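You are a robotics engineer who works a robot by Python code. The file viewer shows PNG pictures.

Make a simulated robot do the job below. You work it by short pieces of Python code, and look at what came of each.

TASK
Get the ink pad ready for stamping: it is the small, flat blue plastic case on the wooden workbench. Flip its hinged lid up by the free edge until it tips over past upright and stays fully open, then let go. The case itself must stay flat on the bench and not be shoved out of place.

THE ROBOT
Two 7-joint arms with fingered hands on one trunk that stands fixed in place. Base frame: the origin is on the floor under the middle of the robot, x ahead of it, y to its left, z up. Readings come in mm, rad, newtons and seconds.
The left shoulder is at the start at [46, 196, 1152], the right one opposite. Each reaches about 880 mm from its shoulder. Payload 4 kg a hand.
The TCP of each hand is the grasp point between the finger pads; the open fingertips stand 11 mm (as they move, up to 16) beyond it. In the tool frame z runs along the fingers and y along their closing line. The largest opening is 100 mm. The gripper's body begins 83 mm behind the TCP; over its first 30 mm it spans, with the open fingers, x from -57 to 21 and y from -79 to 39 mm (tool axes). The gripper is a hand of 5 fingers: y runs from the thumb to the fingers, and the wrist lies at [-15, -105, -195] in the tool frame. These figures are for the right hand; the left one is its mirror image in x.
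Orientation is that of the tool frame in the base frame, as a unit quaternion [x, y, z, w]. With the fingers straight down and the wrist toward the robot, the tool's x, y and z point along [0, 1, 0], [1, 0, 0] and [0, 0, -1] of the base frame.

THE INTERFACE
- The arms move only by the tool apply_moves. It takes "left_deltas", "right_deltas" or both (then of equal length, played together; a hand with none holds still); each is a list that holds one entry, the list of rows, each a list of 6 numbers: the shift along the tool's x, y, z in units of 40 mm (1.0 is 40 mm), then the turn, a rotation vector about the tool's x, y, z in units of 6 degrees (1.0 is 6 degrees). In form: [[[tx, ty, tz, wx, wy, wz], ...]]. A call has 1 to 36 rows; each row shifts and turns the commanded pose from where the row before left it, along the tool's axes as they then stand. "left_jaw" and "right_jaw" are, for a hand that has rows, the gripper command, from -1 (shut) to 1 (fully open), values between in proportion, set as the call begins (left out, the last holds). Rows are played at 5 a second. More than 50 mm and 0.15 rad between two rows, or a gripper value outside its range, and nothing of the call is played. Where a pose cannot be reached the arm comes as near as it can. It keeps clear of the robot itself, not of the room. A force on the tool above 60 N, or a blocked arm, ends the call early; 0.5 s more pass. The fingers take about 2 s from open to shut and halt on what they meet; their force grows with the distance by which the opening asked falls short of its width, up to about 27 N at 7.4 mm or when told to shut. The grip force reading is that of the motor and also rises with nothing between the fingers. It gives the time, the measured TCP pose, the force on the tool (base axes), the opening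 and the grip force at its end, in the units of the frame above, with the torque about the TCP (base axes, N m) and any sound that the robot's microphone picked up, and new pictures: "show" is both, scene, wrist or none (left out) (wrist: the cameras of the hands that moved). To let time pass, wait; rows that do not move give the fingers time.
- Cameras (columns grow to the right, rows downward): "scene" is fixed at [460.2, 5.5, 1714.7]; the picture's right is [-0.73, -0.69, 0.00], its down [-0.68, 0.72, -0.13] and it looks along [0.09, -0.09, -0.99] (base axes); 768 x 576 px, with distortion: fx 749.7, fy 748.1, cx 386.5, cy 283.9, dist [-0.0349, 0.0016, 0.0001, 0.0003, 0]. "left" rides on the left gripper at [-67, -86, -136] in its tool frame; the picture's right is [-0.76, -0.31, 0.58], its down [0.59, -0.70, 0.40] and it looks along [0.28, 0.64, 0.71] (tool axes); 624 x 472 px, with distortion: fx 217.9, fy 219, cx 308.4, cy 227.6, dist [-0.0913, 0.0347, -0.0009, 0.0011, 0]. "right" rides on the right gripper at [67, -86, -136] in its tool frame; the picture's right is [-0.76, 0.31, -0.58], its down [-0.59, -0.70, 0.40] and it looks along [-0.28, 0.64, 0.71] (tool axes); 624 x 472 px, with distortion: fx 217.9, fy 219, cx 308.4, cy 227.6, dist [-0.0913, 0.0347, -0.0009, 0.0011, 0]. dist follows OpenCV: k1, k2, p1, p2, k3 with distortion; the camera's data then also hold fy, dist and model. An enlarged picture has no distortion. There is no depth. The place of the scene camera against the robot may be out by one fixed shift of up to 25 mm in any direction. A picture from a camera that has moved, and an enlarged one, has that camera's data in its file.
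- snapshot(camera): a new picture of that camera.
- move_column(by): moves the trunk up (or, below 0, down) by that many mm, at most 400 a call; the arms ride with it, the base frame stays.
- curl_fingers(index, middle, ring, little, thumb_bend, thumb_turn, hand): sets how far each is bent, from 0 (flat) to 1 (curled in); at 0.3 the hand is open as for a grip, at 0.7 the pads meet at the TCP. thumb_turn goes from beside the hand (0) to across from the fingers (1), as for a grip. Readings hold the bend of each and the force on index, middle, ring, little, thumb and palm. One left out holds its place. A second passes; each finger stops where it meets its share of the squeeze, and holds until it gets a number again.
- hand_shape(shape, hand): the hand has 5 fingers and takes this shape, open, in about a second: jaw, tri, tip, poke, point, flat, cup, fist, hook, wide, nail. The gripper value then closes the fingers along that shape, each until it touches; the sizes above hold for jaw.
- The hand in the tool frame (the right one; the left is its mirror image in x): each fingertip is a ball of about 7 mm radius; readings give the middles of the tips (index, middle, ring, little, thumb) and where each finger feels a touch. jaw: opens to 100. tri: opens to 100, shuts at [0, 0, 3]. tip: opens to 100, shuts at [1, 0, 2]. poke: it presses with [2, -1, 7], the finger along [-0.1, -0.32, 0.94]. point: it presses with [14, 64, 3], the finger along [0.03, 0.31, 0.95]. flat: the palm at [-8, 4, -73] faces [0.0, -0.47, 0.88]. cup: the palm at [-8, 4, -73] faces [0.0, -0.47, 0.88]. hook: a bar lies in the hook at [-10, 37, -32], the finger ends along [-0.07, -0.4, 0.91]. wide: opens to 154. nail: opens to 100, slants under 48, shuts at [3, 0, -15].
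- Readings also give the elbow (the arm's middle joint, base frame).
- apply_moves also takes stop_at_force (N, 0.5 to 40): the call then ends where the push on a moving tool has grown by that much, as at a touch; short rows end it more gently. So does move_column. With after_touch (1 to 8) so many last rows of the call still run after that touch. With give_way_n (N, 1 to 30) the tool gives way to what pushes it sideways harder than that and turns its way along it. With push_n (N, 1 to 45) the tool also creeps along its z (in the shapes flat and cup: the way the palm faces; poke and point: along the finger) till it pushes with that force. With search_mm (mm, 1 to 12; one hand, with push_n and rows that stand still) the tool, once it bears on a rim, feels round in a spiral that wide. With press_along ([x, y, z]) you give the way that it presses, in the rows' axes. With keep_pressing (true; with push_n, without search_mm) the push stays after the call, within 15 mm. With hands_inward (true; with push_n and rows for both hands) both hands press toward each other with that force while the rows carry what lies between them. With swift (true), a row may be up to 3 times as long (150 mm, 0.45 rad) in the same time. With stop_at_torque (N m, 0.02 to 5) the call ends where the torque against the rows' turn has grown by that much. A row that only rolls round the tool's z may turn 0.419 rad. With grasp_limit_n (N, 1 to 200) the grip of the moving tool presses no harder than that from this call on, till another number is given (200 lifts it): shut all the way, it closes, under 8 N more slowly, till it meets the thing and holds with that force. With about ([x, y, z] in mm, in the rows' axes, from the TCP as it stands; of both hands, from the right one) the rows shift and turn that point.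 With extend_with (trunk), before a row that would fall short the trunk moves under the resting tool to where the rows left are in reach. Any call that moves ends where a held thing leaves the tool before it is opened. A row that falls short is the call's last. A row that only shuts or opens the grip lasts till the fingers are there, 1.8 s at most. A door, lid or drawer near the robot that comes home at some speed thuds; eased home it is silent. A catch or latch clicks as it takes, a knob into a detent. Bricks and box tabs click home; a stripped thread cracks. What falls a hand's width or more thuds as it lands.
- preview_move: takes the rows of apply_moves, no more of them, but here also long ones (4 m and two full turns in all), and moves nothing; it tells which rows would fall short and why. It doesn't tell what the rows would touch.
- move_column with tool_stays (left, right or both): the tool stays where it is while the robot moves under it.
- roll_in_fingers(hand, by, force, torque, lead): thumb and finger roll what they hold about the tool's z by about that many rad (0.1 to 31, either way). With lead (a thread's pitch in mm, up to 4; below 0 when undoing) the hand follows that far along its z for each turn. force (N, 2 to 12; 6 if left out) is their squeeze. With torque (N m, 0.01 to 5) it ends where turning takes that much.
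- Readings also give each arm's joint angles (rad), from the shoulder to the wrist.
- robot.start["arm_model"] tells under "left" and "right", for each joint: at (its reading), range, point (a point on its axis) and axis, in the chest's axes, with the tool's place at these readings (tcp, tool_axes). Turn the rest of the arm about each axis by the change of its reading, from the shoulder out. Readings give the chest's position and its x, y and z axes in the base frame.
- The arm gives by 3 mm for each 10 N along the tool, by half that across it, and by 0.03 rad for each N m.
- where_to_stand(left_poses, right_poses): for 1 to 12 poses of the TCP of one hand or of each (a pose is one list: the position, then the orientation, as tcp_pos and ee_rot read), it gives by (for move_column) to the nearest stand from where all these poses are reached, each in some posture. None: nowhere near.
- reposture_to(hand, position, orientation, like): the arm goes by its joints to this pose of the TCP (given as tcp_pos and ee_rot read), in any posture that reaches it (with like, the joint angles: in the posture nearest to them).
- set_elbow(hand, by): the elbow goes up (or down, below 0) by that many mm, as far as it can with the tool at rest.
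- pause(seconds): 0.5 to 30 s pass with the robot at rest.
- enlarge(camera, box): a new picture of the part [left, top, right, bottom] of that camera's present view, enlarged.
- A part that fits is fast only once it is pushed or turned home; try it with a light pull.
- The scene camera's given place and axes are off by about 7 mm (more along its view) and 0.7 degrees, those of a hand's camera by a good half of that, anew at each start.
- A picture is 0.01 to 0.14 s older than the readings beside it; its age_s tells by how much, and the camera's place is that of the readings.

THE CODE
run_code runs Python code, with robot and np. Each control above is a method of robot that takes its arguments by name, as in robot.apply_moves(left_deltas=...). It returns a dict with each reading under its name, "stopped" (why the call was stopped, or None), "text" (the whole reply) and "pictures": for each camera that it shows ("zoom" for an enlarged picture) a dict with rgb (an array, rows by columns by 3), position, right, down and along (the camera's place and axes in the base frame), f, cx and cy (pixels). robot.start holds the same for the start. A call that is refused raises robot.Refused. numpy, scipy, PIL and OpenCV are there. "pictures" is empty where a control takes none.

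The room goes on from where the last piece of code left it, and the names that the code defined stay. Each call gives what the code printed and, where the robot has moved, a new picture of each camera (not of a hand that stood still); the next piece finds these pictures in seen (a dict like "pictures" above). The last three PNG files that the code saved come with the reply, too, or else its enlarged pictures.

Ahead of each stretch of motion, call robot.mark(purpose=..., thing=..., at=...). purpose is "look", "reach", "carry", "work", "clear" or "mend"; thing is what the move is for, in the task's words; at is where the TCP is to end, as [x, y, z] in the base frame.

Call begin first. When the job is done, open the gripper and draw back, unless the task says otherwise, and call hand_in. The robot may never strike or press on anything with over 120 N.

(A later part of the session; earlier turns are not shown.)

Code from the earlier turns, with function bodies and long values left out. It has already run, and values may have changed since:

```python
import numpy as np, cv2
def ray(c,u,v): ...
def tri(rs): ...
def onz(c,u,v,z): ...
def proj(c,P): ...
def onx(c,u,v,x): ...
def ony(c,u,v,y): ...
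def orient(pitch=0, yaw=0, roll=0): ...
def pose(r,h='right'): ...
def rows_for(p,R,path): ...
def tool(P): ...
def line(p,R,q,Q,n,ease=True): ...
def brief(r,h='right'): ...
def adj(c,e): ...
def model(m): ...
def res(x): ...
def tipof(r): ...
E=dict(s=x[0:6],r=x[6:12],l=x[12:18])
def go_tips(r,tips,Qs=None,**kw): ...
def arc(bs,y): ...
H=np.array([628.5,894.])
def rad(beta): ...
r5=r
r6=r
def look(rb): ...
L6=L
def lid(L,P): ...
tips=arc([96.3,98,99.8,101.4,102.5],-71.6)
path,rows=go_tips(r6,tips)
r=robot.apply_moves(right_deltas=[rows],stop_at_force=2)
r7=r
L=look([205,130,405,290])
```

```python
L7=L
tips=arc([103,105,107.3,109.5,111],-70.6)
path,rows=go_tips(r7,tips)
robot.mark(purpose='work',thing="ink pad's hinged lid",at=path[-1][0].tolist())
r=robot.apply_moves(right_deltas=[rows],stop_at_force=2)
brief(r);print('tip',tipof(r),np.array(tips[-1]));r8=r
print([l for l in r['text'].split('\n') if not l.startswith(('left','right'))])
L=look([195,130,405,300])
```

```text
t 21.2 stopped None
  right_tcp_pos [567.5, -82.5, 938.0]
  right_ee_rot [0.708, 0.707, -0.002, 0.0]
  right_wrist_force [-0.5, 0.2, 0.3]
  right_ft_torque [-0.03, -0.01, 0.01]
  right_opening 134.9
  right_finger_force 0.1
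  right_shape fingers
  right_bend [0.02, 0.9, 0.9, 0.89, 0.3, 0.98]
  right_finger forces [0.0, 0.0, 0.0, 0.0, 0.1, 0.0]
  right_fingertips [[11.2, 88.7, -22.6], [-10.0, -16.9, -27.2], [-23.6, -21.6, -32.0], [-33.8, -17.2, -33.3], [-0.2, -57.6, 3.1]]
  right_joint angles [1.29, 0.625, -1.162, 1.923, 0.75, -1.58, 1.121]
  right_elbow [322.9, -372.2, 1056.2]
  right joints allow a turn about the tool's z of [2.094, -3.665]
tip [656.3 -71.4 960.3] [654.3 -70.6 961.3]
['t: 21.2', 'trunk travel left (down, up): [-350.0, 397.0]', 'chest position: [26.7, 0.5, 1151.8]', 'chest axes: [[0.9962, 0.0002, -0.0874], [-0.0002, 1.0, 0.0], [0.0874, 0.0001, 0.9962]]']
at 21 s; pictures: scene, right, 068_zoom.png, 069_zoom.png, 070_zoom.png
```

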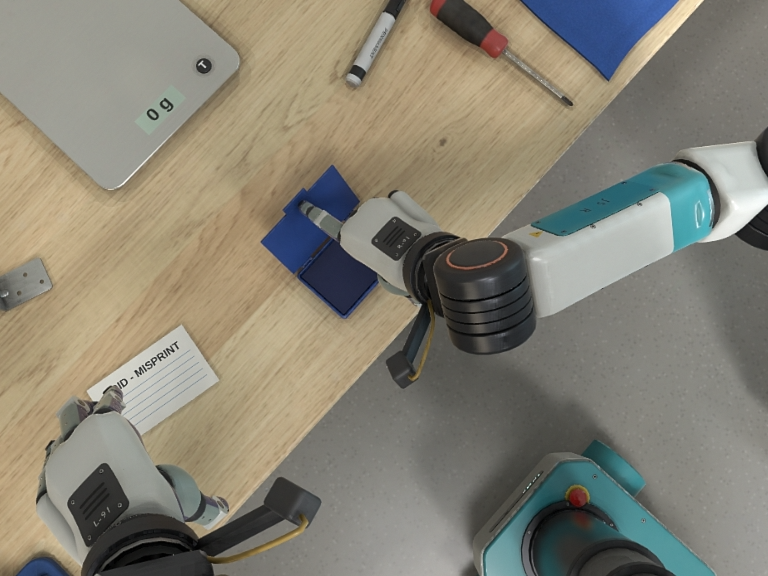

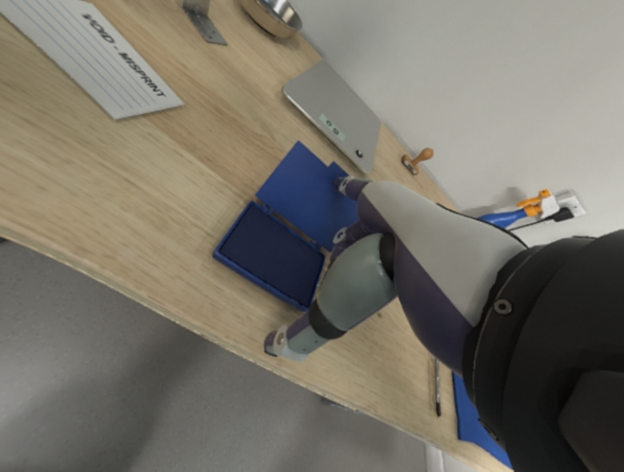

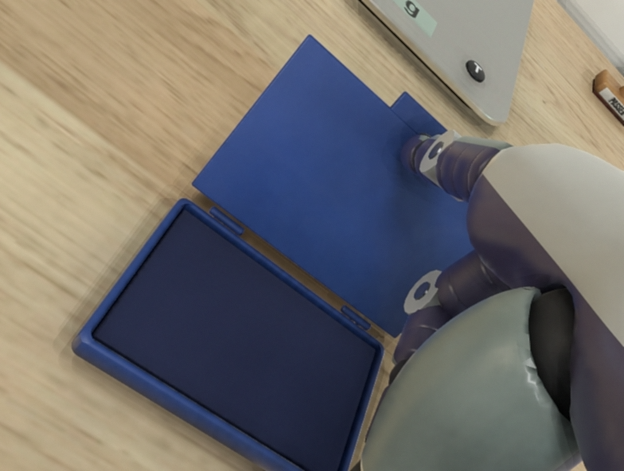

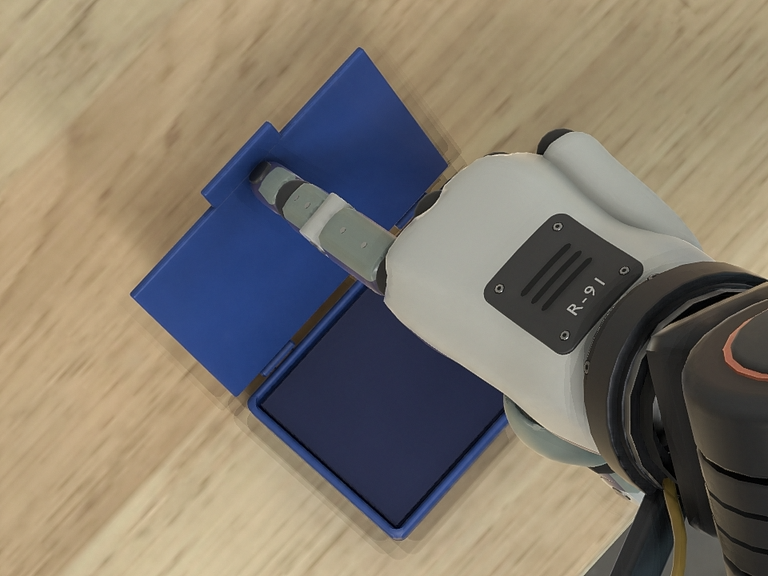

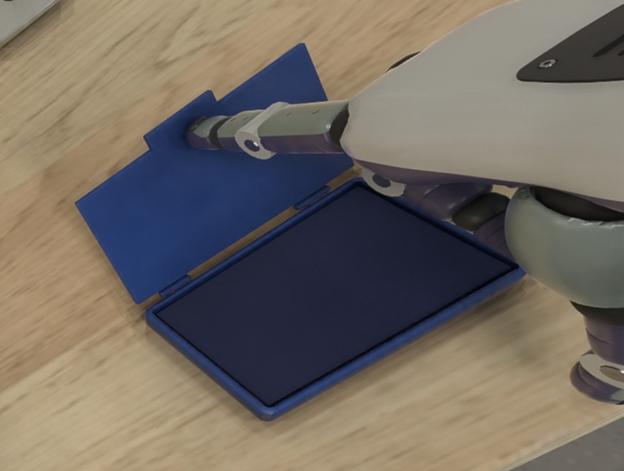

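```python
L8=L
o=lid(L8,dict(FL=((131,295),(75,203),(309,35)),BL=((237,396),(137,304),(192,184)),FR=((360,47),(303,43),None)))
def rad(beta): return np.interp(beta,[105,120,180],[72.7,71.3,70.5])
tips=arc([114,116,118.3,120.5,122],-71.4)
Qs=[orient(a) for a in (0.5,1.5,2.7,3.8,4.5)]
path,rows=go_tips(r8,tips,Qs)
robot.mark(purpose='work',thing="ink pad's hinged lid",at=path[-1][0].tolist())
r=robot.apply_moves(right_deltas=[rows],stop_at_force=2)
brief(r);print('tip',tipof(r),np.array(tips[-1]));r9=r
print([l for l in r['text'].split('\n') if not l.startswith(('left','right'))])
L=look([185,130,405,310])
```

```text
FL [664.2 -16.  960.5] [0.3 0.1 0.2]
BL [628.9 -16.2 898.5] [0.2 0.2 0.1]
FR [ 665.  -125.2  961.3] [0.6 0.6]
angle 119.65397213601427 71.31333680150262
t 22.6 stopped None
  right_tcp_pos [576.7, -82.4, 939.2]
  right_ee_rot [0.704, 0.71, -0.026, -0.028]
  right_wrist_force [-0.8, 0.5, 0.1]
  right_ft_torque [0.04, 0.0, -0.03]
  right_opening 134.9
  right_finger_force 0.1
  right_shape fingers
  right_bend [0.02, 0.9, 0.9, 0.89, 0.3, 0.98]
  right_finger forces [0.0, 0.0, 0.0, 0.0, 0.1, 0.1]
  right_fingertips [[11.2, 88.7, -22.6], [-10.0, -16.9, -27.2], [-23.6, -21.6, -32.0], [-33.8, -17.2, -33.3], [-0.2, -57.6, 3.1]]
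  right_joint angles [1.309, 0.595, -1.145, 1.834, 0.831, -1.587, 1.059]
  right_elbow [330.7, -366.6, 1059.5]
  right joints allow a turn about the tool's z of [2.443, -2.618]
tip [666.8 -70.5 955. ] [666.3 -71.4 954.4]
['t: 22.6', 'trunk travel left (down, up): [-350.0, 397.0]', 'chest position: [26.7, 0.4, 1151.8]', 'chest axes: [[0.9962, 0.0002, -0.0874], [-0.0002, 1.0, 0.0], [0.0874, 0.0, 0.9962]]']
at 23 s; pictures: scene, right, 073_zoom.png, 074_zoom.png, 075_zoom.png
```

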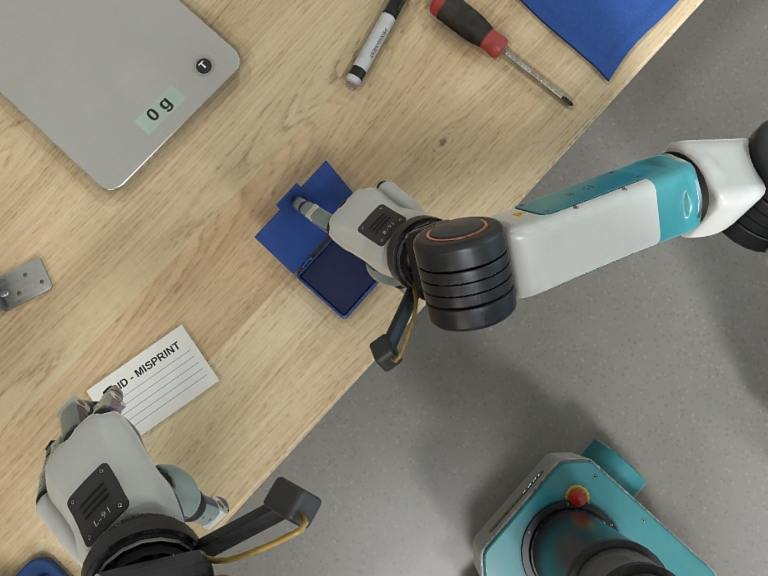

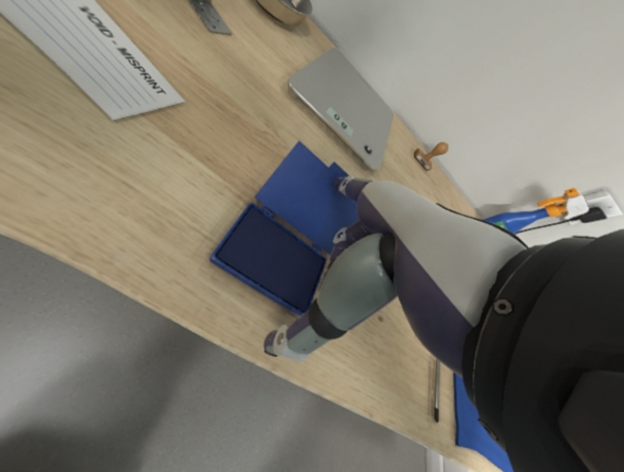

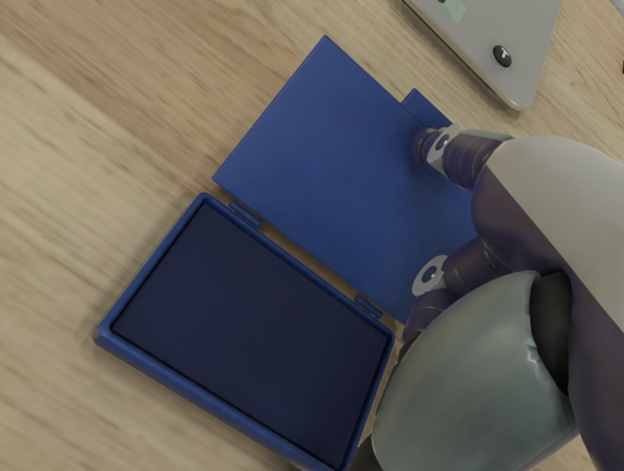

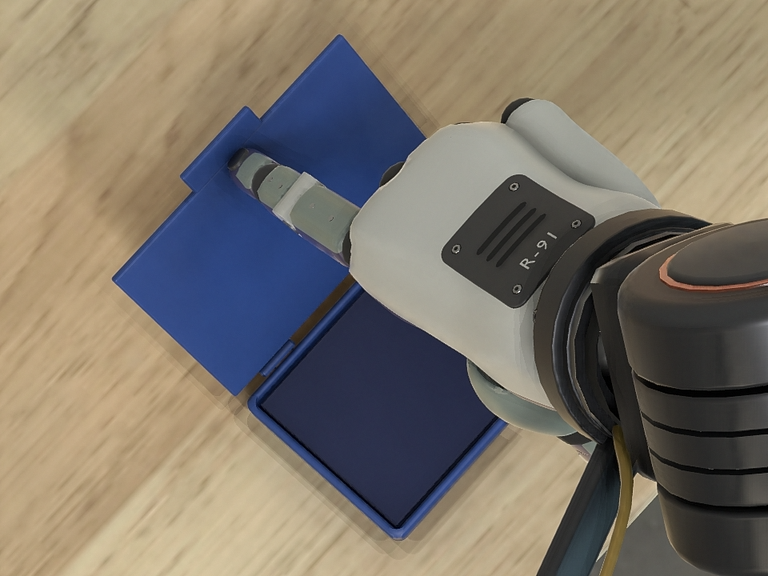

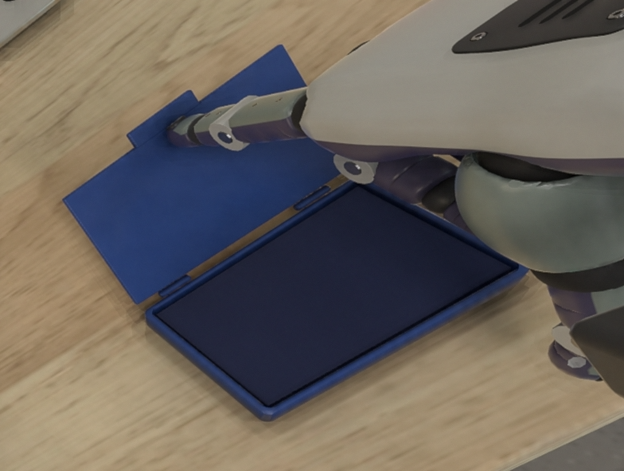

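```python
L9=L
o=lid(L9,dict(FL=((112,279),(63,200),(325,35)),BL=((236,396),(137,304),(212,178)),FR=((340,35),(280,45),None)))
tips=arc([124,126.3,129,131.5,133],-70.6)
Qs=[orient(a) for a in (5.3,6.5,8,9.3,10)]
path,rows=go_tips(r9,tips,Qs)
robot.mark(purpose='work',thing="ink pad's hinged lid",at=path[-1][0].tolist())
r=robot.apply_moves(right_deltas=[rows],stop_at_force=2)
brief(r);print('tip',tipof(r),np.array(tips[-1]));r10=r
print([l for l in r['text'].split('\n') if not l.startswith(('left','right'))])
L=look([185,130,405,320])
```

```text
FL [673.8 -16.2 954.6] [0.8 0.5 1.1]
BL [628.9 -16.4 900.2] [0.6 0.6 1.1]
FR [ 674.4 -124.6  955.6] [0.4 0.4]
angle 129.52237463826467 70.5431951128574
t 24.0 stopped None
  right_tcp_pos [586.1, -82.5, 938.6]
  right_ee_rot [0.707, 0.702, -0.063, -0.061]
  right_wrist_force [-0.3, 0.2, 0.2]
  right_ft_torque [0.07, 0.0, 0.03]
  right_opening 134.9
  right_finger_force 0.0
  right_shape fingers
  right_bend [0.02, 0.9, 0.9, 0.89, 0.3, 0.98]
  right_finger forces [0.1, 0.1, 0.1, 0.0, 0.1, 0.0]
  right_fingertips [[11.2, 88.7, -22.6], [-10.0, -16.9, -27.2], [-23.6, -21.6, -32.0], [-33.8, -17.2, -33.3], [-0.2, -57.6, 3.1]]
  right_joint angles [1.353, 0.546, -1.155, 1.707, 0.923, -1.613, 1.011]
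  right_elbow [343.7, -349.2, 1071.5]
  right joints allow a turn about the tool's z of [2.094, -2.269]
tip [677.5 -71.9 945.3] [677.  -70.6 946. ]
['t: 24.0', 'trunk travel left (down, up): [-350.0, 397.0]', 'chest position: [26.8, 0.5, 1151.8]', 'chest axes: [[0.9962, -0.0005, -0.0875], [0.0005, 1.0, -0.0001], [0.0875, 0.0, 0.9962]]']
at 24 s; pictures: scene, right, 078_zoom.png, 079_zoom.png, 080_zoom.png
```

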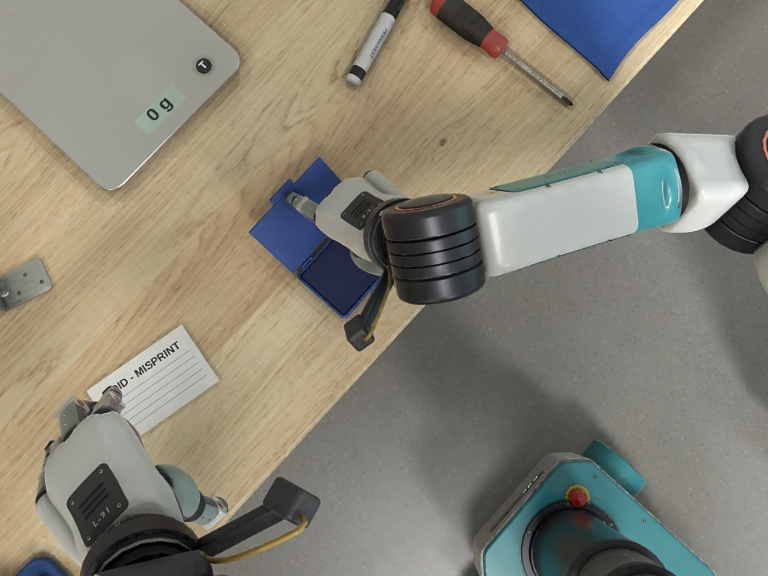

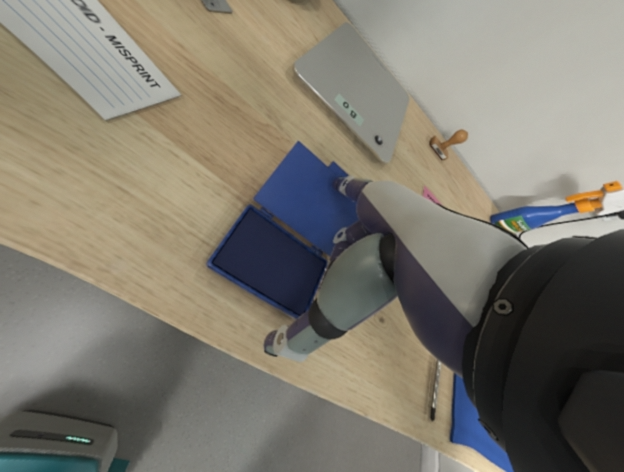

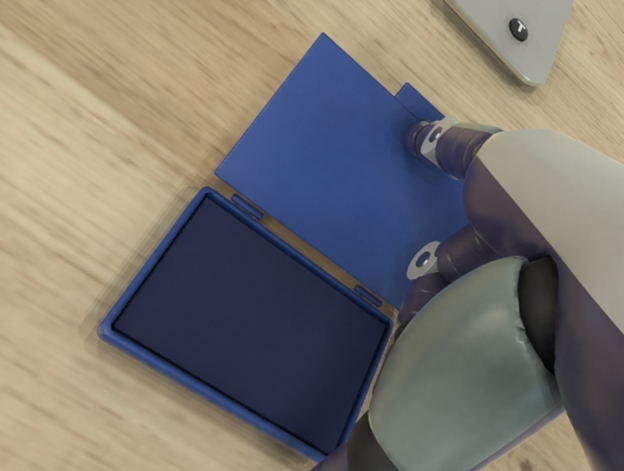

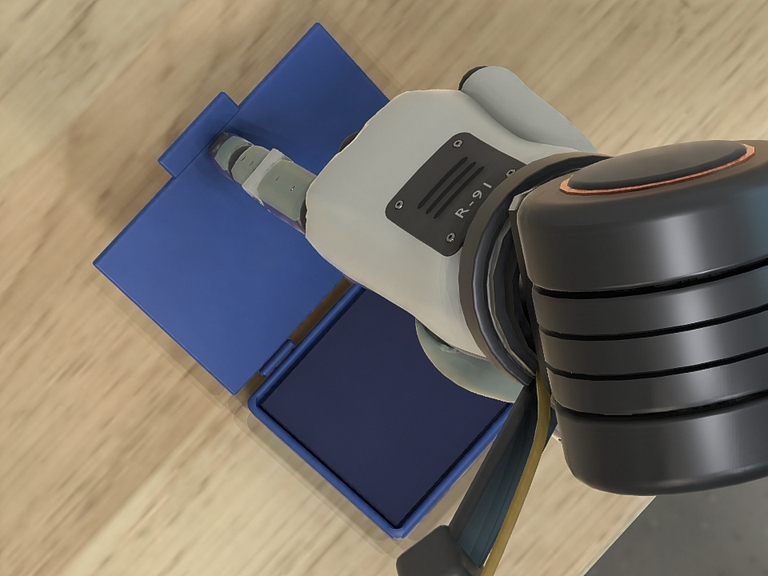

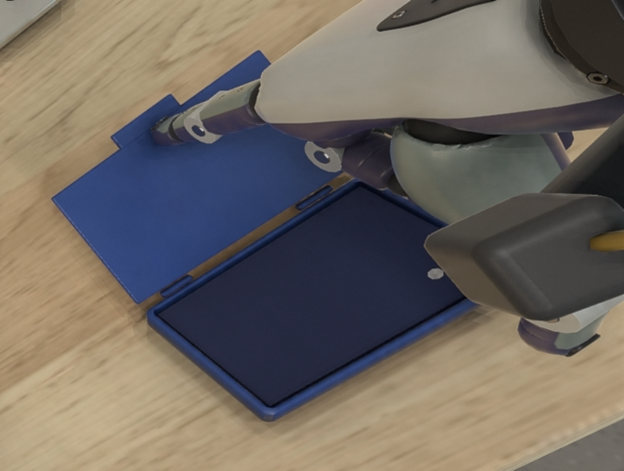

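```python
L10=L
o=lid(L10,dict(FL=((93,264),(51,199),(323,32)),BL=((234,395),(137,304),(215,172)),FR=((318,22),(261,50),None)))
tips=arc([135.3,137.7,140.3,142.8,144.3],-71.7)
Qs=[orient(a) for a in (10.8,12,13.3,14.5,15)]
path,rows=go_tips(r10,tips,Qs)
robot.mark(purpose='work',thing="ink pad's hinged lid",at=path[-1][0].tolist())
r=robot.apply_moves(right_deltas=[rows],stop_at_force=2)
brief(r);print('tip',tipof(r),np.array(tips[-1]));r11=r
print([l for l in r['text'].split('\n') if not l.startswith(('left','right'))])
L=look([185,130,405,320])
```

```text
FL [685.1 -15.6 943.5] [0.5 0.2 0.6]
BL [630.  -16.1 898.3] [0.4 0.3 0.7]
FR [ 685.3 -124.9  945.3] [0.8 0.8]
angle 140.62157708991555 71.25072346913096
t 26.1 stopped None
  right_tcp_pos [594.6, -83.2, 937.3]
  right_ee_rot [0.7, 0.702, -0.092, -0.094]
  right_wrist_force [-0.5, 0.0, 0.5]
  right_ft_torque [0.02, -0.01, -0.02]
  right_opening 134.9
  right_finger_force 0.3
  right_shape fingers
  right_bend [0.02, 0.9, 0.9, 0.89, 0.3, 0.98]
  right_finger forces [0.2, 0.0, 0.0, 0.1, 0.0, 0.0]
  right_fingertips [[11.2, 88.7, -22.6], [-10.0, -16.9, -27.2], [-23.6, -21.6, -32.0], [-33.8, -17.2, -33.3], [-0.2, -57.6, 3.1]]
  right_joint angles [1.368, 0.508, -1.141, 1.588, 0.998, -1.627, 0.932]
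  right_elbow [351.7, -337.4, 1072.4]
  right joints allow a turn about the tool's z of [1.745, -2.094]
tip [686.1 -71.8 936. ] [686.1 -71.7 935.4]
['t: 26.1', 'trunk travel left (down, up): [-350.0, 397.0]', 'chest position: [26.7, 0.4, 1151.8]', 'chest axes: [[0.9962, -0.0002, -0.0874], [0.0002, 1.0, 0.0], [0.0874, 0.0, 0.9962]]']
at 26 s; pictures: scene, right, 083_zoom.png, 084_zoom.png, 085_zoom.png
```

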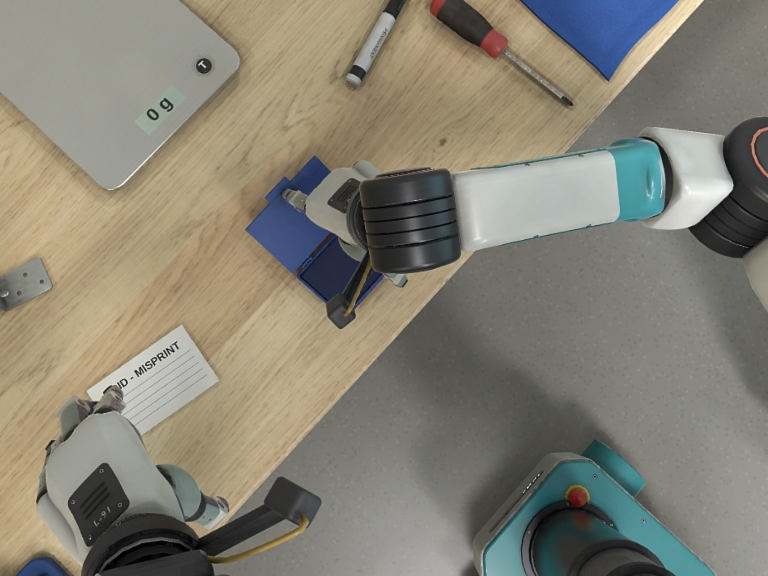

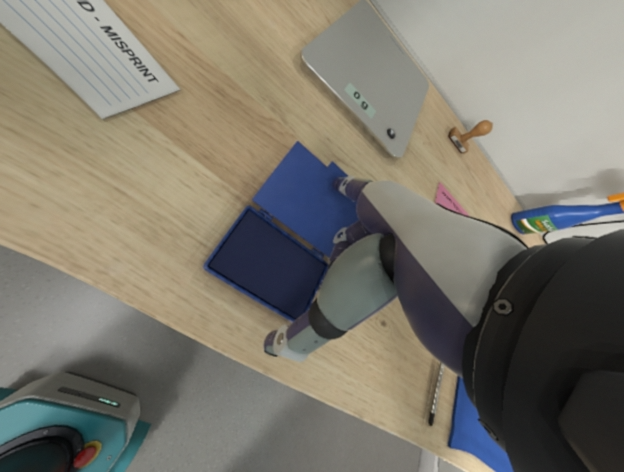

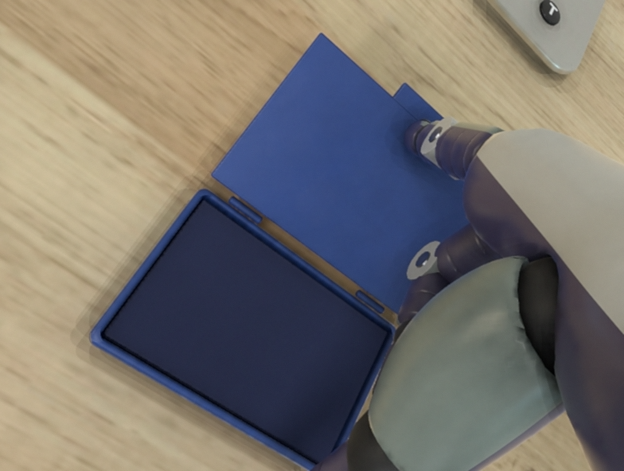

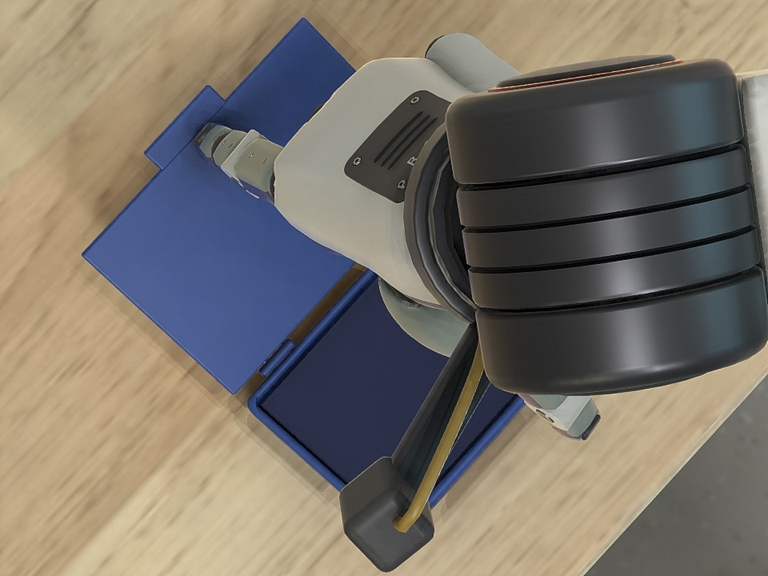

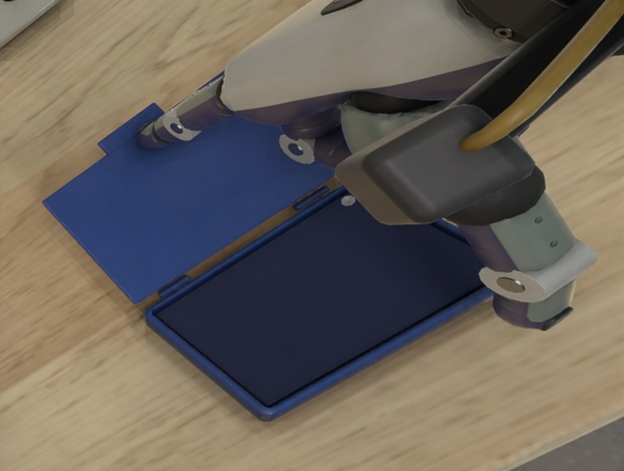

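```python
L11=L
o=lid(L11,dict(FL=((82,255),(42,202),(321,32)),BL=((233,395),(136,304),(210,176))))
def corners(L):
    # silhouette points of base in the left zoom
    im=L[2]['rgb'].astype(float);m=(im[...,2]-im[...,0])
    sub=m[380:440,235:300]>5
    ys,xs=np.nonzero(sub);fl=(xs[ys>=ys.max()-1].mean()+235,ys.max()+380)
    sub=m[308:335,135:170]>5
    ys,xs=np.nonzero(sub);bl=(xs.min()+135,)
    return np.round(fl,1),bl,L[2]['position']
for LL in (L6,L7,L8,L9,L10,L11):print(corners(LL))
robot.enlarge(camera='left',box=[455,190,555,265]);robot.enlarge(camera='right',box=[195,195,300,290]);
```

```text
FL [692.1 -15.2 935. ] [0.1 0.4 0.4]
BL [629.7 -15.9 899.8] [0.4 0.5 0.5]
angle 150.56838742487062 71.6637472411469
(array([269.8, 418. ]), (np.int64(145),), array([ 474.4,   90.6, 1283.4]))
(array([268.7, 415. ]), (np.int64(146),), array([ 473.2,   91.5, 1285. ]))
(array([268.8, 418. ]), (np.int64(145),), array([ 475.5,   90.1, 1284.7]))
(array([268.9, 418. ]), (np.int64(145),), array([ 475.6,   90. , 1284.8]))
(array([273.3, 419. ]), (np.int64(146),), array([ 476. ,   90.4, 1284.7]))
(array([268.3, 418. ]), (np.int64(145),), array([ 475.6,   89.8, 1284.8]))
at 26 s; pictures: 087_zoom.png, 088_zoom.png
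```

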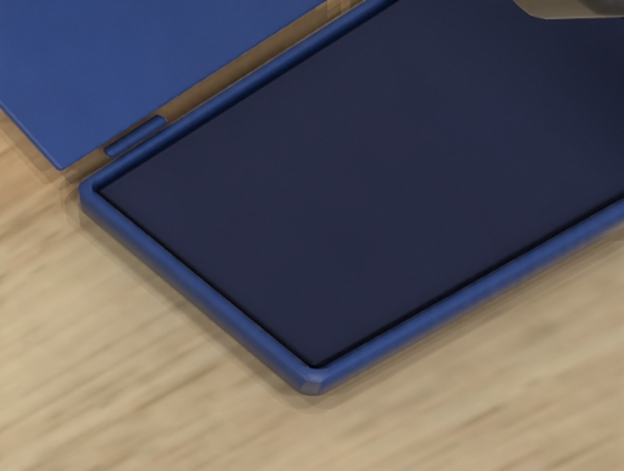

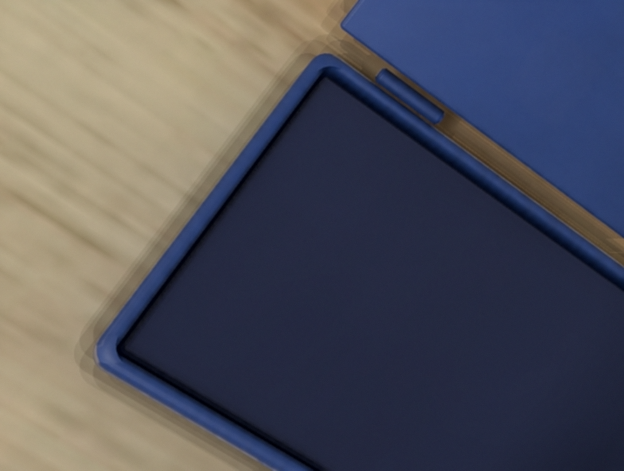

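```python
p,R=pose(r11);t0=tipof(r11)
def arc_from(t0,degs):
    d=t0[[0,2]]-H;rr=np.linalg.norm(d);b=np.arctan2(d[1],-d[0])
    return [(H[0]-rr*np.cos(b+np.radians(a)),t0[1],H[1]+rr*np.sin(b+np.radians(a))) for a in degs]
tips=arc_from(t0,[1,2,3,4])
Qs=[orient(a) for a in (15.6,16.1,16.6,17)]
path,rows=go_tips(r11,tips,Qs)
robot.mark(purpose='work',thing="ink pad's hinged lid",at=path[-1][0].tolist())
r=robot.apply_moves(right_deltas=[rows],stop_at_force=2)
brief(r);print('tip',tipof(r),np.array(tips[-1]));r12=r
print([l for l in r['text'].split('\n') if not l.startswith(('left','right'))])
L=look([185,130,405,320]);print(corners(L))
```

```text
t 27.4 stopped None
  right_tcp_pos [596.5, -81.2, 936.4]
  right_ee_rot [0.699, 0.701, -0.103, -0.101]
  right_wrist_force [0.0, -0.6, 0.0]
  right_ft_torque [0.0, 0.0, 0.0]
  right_opening 135.0
  right_finger_force 0.5
  right_shape fingers
  right_bend [0.02, 0.9, 0.9, 0.89, 0.3, 0.98]
  right_finger forces [0.1, 0.0, 0.1, 0.0, 0.1, 0.0]
  right_fingertips [[11.2, 88.7, -22.6], [-10.0, -16.9, -27.2], [-23.6, -21.6, -32.0], [-33.8, -17.2, -33.3], [-0.2, -57.6, 3.1]]
  right_joint angles [1.377, 0.487, -1.141, 1.545, 1.014, -1.641, 0.915]
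  right_elbow [355.4, -331.9, 1072.7]
  right joints allow a turn about the tool's z of [1.745, -1.92]
tip [687.9 -69.7 932.7] [688.9 -71.8 931.9]
['t: 27.4', 'trunk travel left (down, up): [-350.0, 397.0]', 'chest position: [26.3, 0.4, 1151.8]', 'chest axes: [[0.9962, 0.0011, -0.0874], [-0.0011, 1.0, 0.0], [0.0874, 0.0001, 0.9962]]']
(array([269.7, 414. ]), (np.int64(144),), array([ 475.2,   90.6, 1285.2]))
at 27 s; pictures: scene, 090_zoom.png, 091_zoom.png, 092_zoom.png
```

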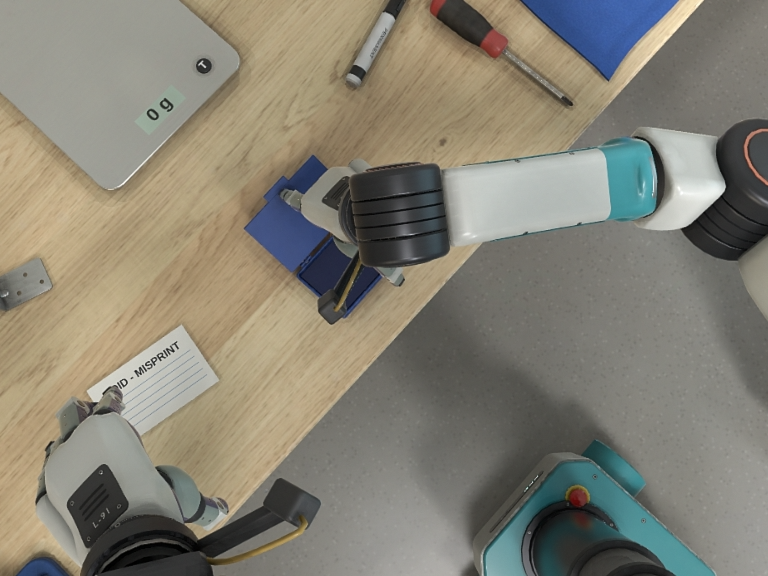

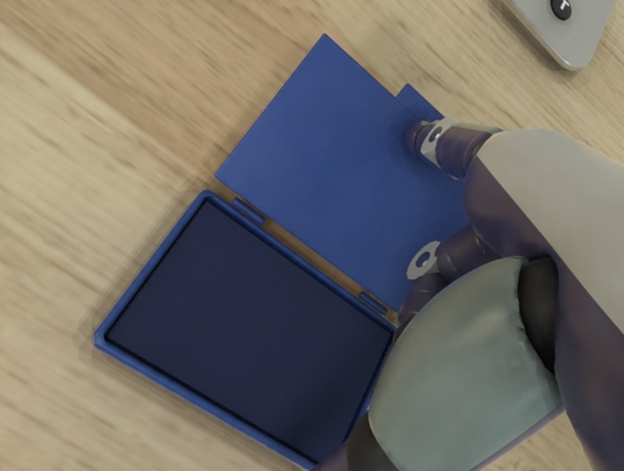

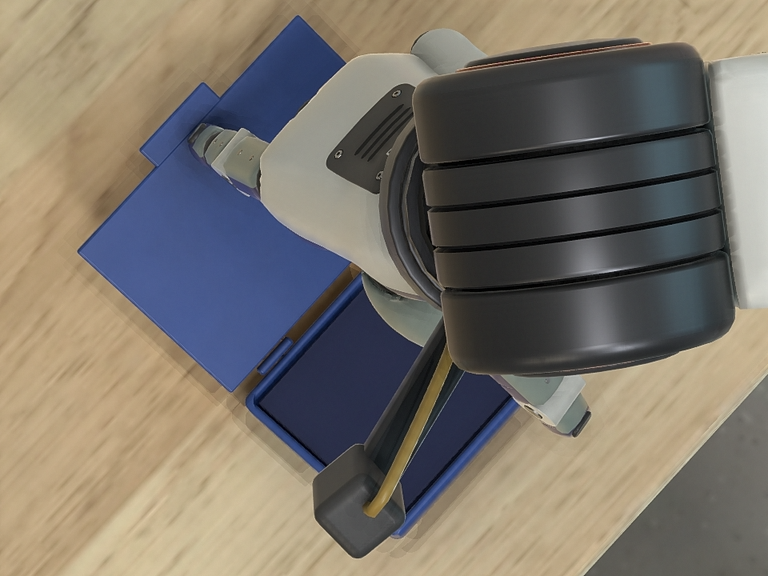

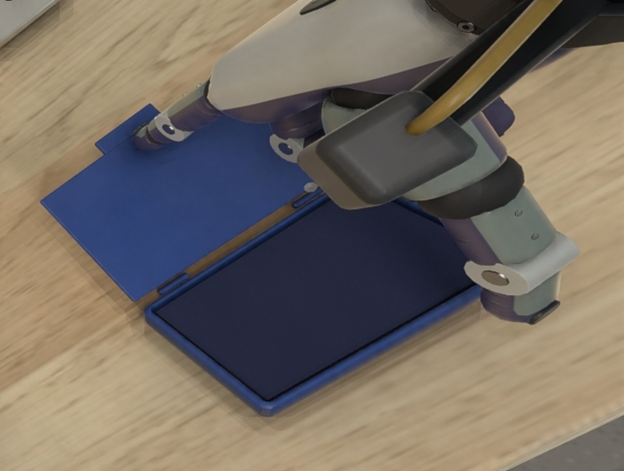

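```python
L12=L
o=lid(L12,dict(FL=((77,252),(41,202),(325,33)),BL=((231,392),(135,302),(215,176))))
for nm,LL,pp in (('before',L11,dict(padFL=((267,404),(103,335)),padBL=((153,312),(205,200)))),('now',L12,dict(padFL=((268,399),(107,340)),padBL=((152,311),(208,201))))):
    A,C=adj(LL[0],E['r']),adj(LL[2],E['l'])
    for k,(l_,r_) in pp.items(): print(nm,k,*tri([ray(C,*l_),ray(A,*r_)]))
robot.enlarge(camera='left',box=[455,190,555,265]);robot.enlarge(camera='right',box=[195,195,300,290]);
```

```text
FL [694.9 -15.5 931.5] [0.8 1.  1.4]
BL [631.7 -16.5 898. ] [0.7 1.  1.5]
angle 152.09278360252372 71.60806530944112
before padFL [559.2 -21.1 892.9] [0.3533097418070759, 0.3533097418071001]
before padBL [623.8 -20.5 891.5] [0.018674403892835544, 0.01867440389283592]
now padFL [560.2 -22.5 892.8] [0.0799982640820384, 0.07999826408209305]
now padBL [626.7 -21.6 885.6] [0.37480351346566854, 0.37480351346557716]
at 27 s; pictures: 094_zoom.png, 095_zoom.png
```

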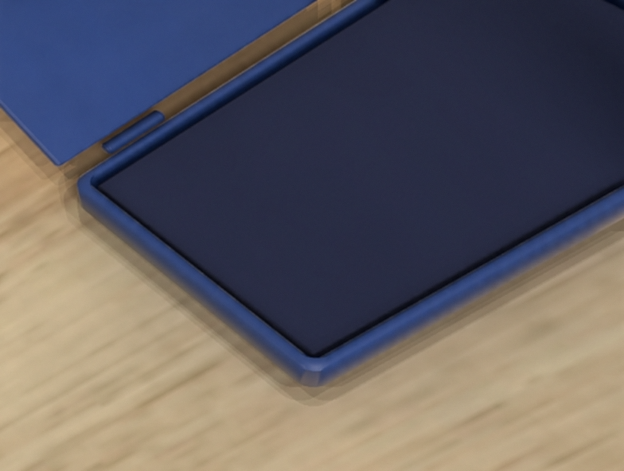

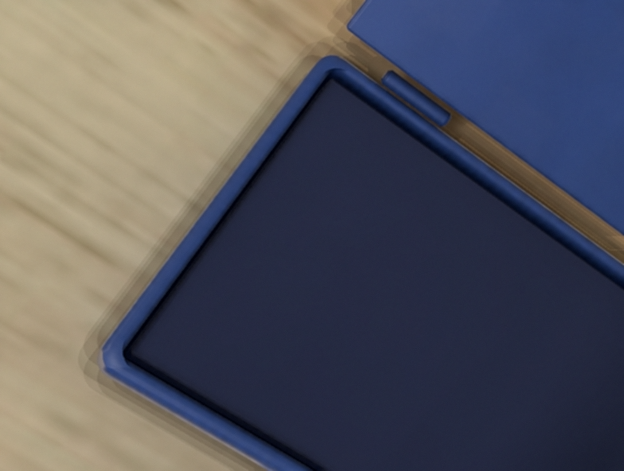

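```python
p,R=pose(r12);t0=tipof(r12)
tips=arc_from(t0,[-1,-2.2,-3.6,-5.5])
t1=np.array(tips[-1])
tips+=[t1+d for d in ([-3,0,5],[-8,-1,15],[-15,-4,30],[-23,-9,47],[-30,-14,60])]
Qs=[orient(a) for a in (16.7,16.5,16.2,16,15.6,15,14,13,12)]
path,rows=go_tips(r12,tips,Qs)
q=np.array([440,-215,1100.])
robot.mark(purpose='clear',thing="ink pad's hinged lid",at=q.tolist())
r=robot.apply_moves(right_deltas=[rows])
brief(r);print([l for l in r['text'].split('\n') if not l.startswith(('left','right'))])
p,R=pose(r)
rows=rows_for(p,R,line(p,R,q,orient(0),9))
pv=robot.preview_move(right_deltas=[rows]);print(pv['text'])
if pv['text'].startswith('every row'):
    r=robot.apply_moves(right_deltas=[rows],right_jaw=1)
    brief(r);print([l for l in r['text'].split('\n') if not l.startswith(('left','right'))])
r13=r
L=look([100,90,280,230])
```

```text
t 29.6 stopped None
  right_tcp_pos [563.4, -95.1, 995.6]
  right_ee_rot [0.703, 0.703, -0.074, -0.075]
  right_wrist_force [-0.2, 0.3, 0.3]
  right_ft_torque [-0.01, 0.0, -0.03]
  right_opening 135.0
  right_finger_force 0.0
  right_shape fingers
  right_bend [0.02, 0.9, 0.9, 0.89, 0.3, 0.98]
  right_finger forces [0.0, 0.0, 0.0, 0.0, 0.0, 0.0]
  right_fingertips [[11.2, 88.7, -22.6], [-10.0, -16.9, -27.2], [-23.6, -21.6, -32.0], [-33.8, -17.2, -33.3], [-0.2, -57.6, 3.1]]
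  right_joint angles [1.417, 0.579, -1.077, 1.766, 1.038, -1.74, 1.002]
  right_elbow [342.7, -359.9, 1093.0]
  right joints allow a turn about the tool's z of [2.094, -2.269]
['t: 29.6', 'trunk travel left (down, up): [-350.0, 397.0]', 'chest position: [26.8, 0.6, 1151.8]', 'chest axes: [[0.9962, 0.0003, -0.0875], [-0.0003, 1.0, -0.0002], [0.0875, 0.0002, 0.9962]]']
every row is in reach
right fingertips at the last pose, as now bent (base frame): [[529.0, -204.0, 1122.0], [423.0, -225.0, 1127.0], [419.0, -239.0, 1132.0], [423.0, -249.0, 1134.0], [382.0, -215.0, 1097.0]]
t 31.7 stopped None
  right_tcp_pos [439.9, -215.1, 1098.6]
  right_ee_rot [0.708, 0.706, 0.0, -0.002]
  right_wrist_force [0.8, -0.3, -0.4]
  right_ft_torque [0.02, 0.0, -0.01]
  right_opening 100.0
  right_finger_force 0.0
  right_shape jaw
  right_bend [0.31, 0.3, 0.3, 0.3, 0.27, 0.98]
  right_finger forces [0.0, 0.1, 0.0, 0.0, 0.1, 0.1]
  right_fingertips [[5.5, 56.5, 0.4], [-11.1, 57.2, 4.1], [-26.4, 56.8, -0.3], [-43.0, 53.0, -21.0], [-0.2, -57.6, 3.1]]
  right_joint angles [1.449, 1.063, -0.801, 2.311, 1.278, -1.81, 1.061]
  right_elbow [234.4, -484.2, 1133.9]
  right joints allow a turn about the tool's z of [2.269, -3.84]
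['t: 31.7', 'trunk travel left (down, up): [-350.0, 397.0]', 'chest position: [27.3, -0.1, 1154.2]', 'chest axes: [[0.9963, -0.0001, -0.0863], [0.0001, 1.0, 0.0], [0.0863, 0.0, 0.9963]]']
at 32 s; pictures: scene, right, 099_zoom.png, 100_zoom.png, 101_zoom.png
```

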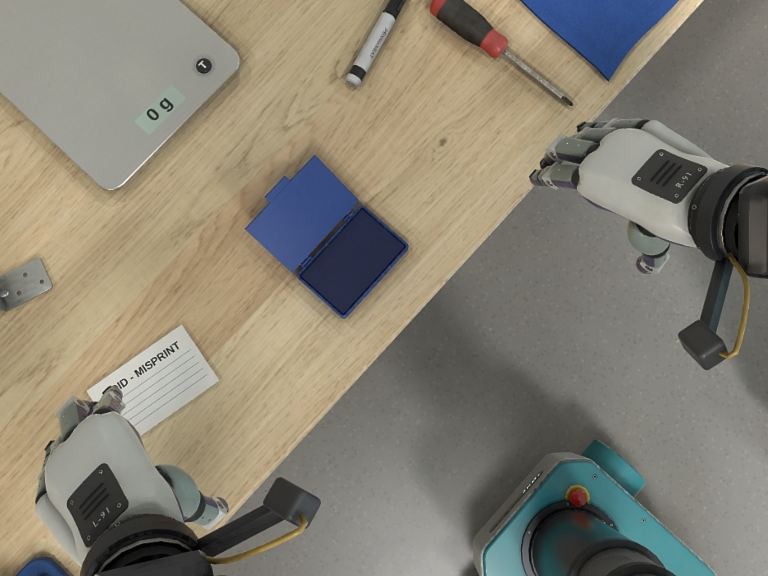

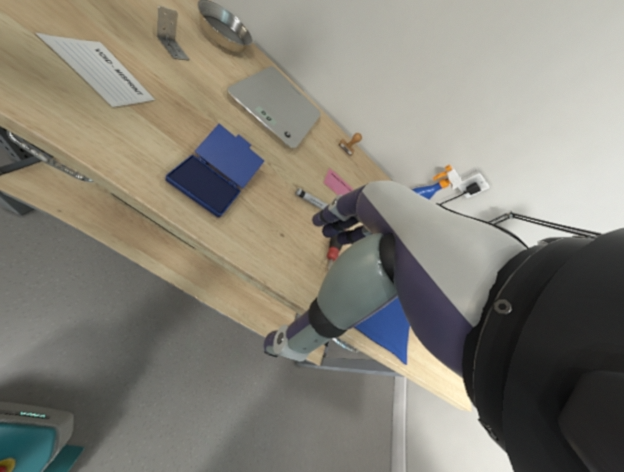

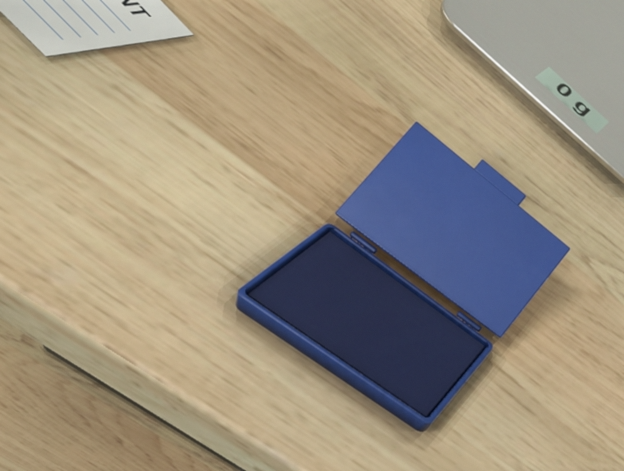

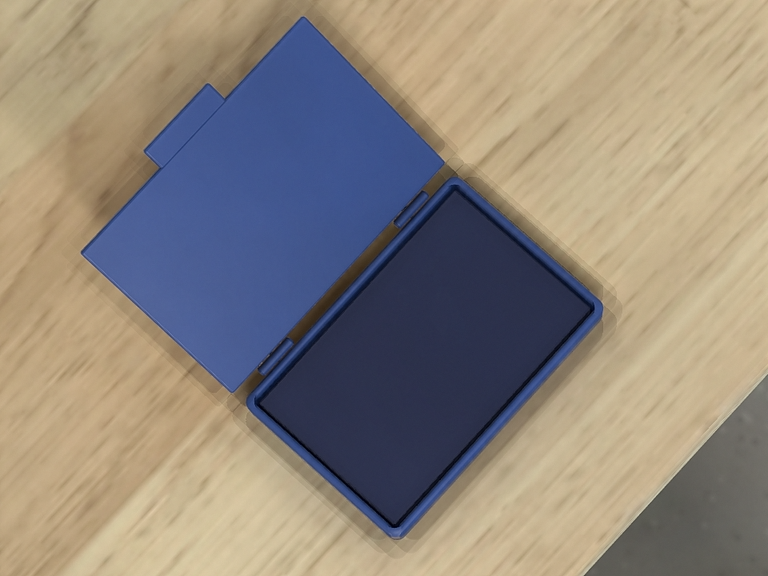

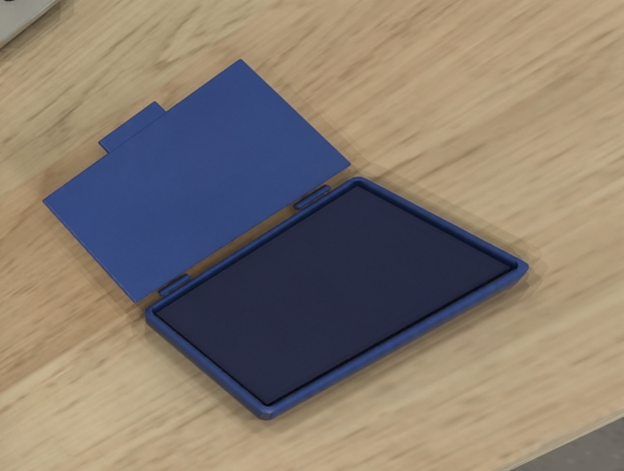

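```python
o=lid(L,dict(FL=((81,253),(42,202),(417,122)),BL=((232,392),(136,302),(336,214)),FR=((304,16),(241,59),(570,248)),BR=((444,163),(351,164),(499,337)),
 pFL=((395,527),(267,404),(244,292)),pBL=((257,403),(153,311),(331,228)),pBR=((457,186),(359,182),(488,347)),pFR=((594,307),(518,266),(428,416))))
B=adj(L[1],E['s']);print('knuckles now',onz(B,259,371,895),onz(B,424,191,895),'start [625.2 -28.6] [625.8 -113.3]')
```

```text
FL [693.8 -15.3 931.4] [0.2 0.3 0.5]
BL [631.  -16.2 896.5] [0.4 0.8 0.9]
FR [ 693.8 -124.8  932.7] [0.6 0.9 1.3]
BR [ 631.3 -124.8  897.3] [0.8 1.2 1.8]
pFL [557.8 -19.6 894.5] [0.4 1.  1.5]
pBL [622.9 -19.3 893.7] [0.1 0.7 0.7]
pBR [ 623.9 -122.9  891.8] [0.3 0.9 1.1]
pFR [ 558.5 -122.5  894.6] [0.7 0.4 0.7]
angle 150.99045369758474 71.79708815252523
knuckles now [629.9 -27.8 895. ] [ 630.9 -113.2  895. ] start [625.2 -28.6] [625.8 -113.3]
at 32 s; pictures: none, as the robot has not moved
```

Request:
hand_in()

```text
Handed in.
```

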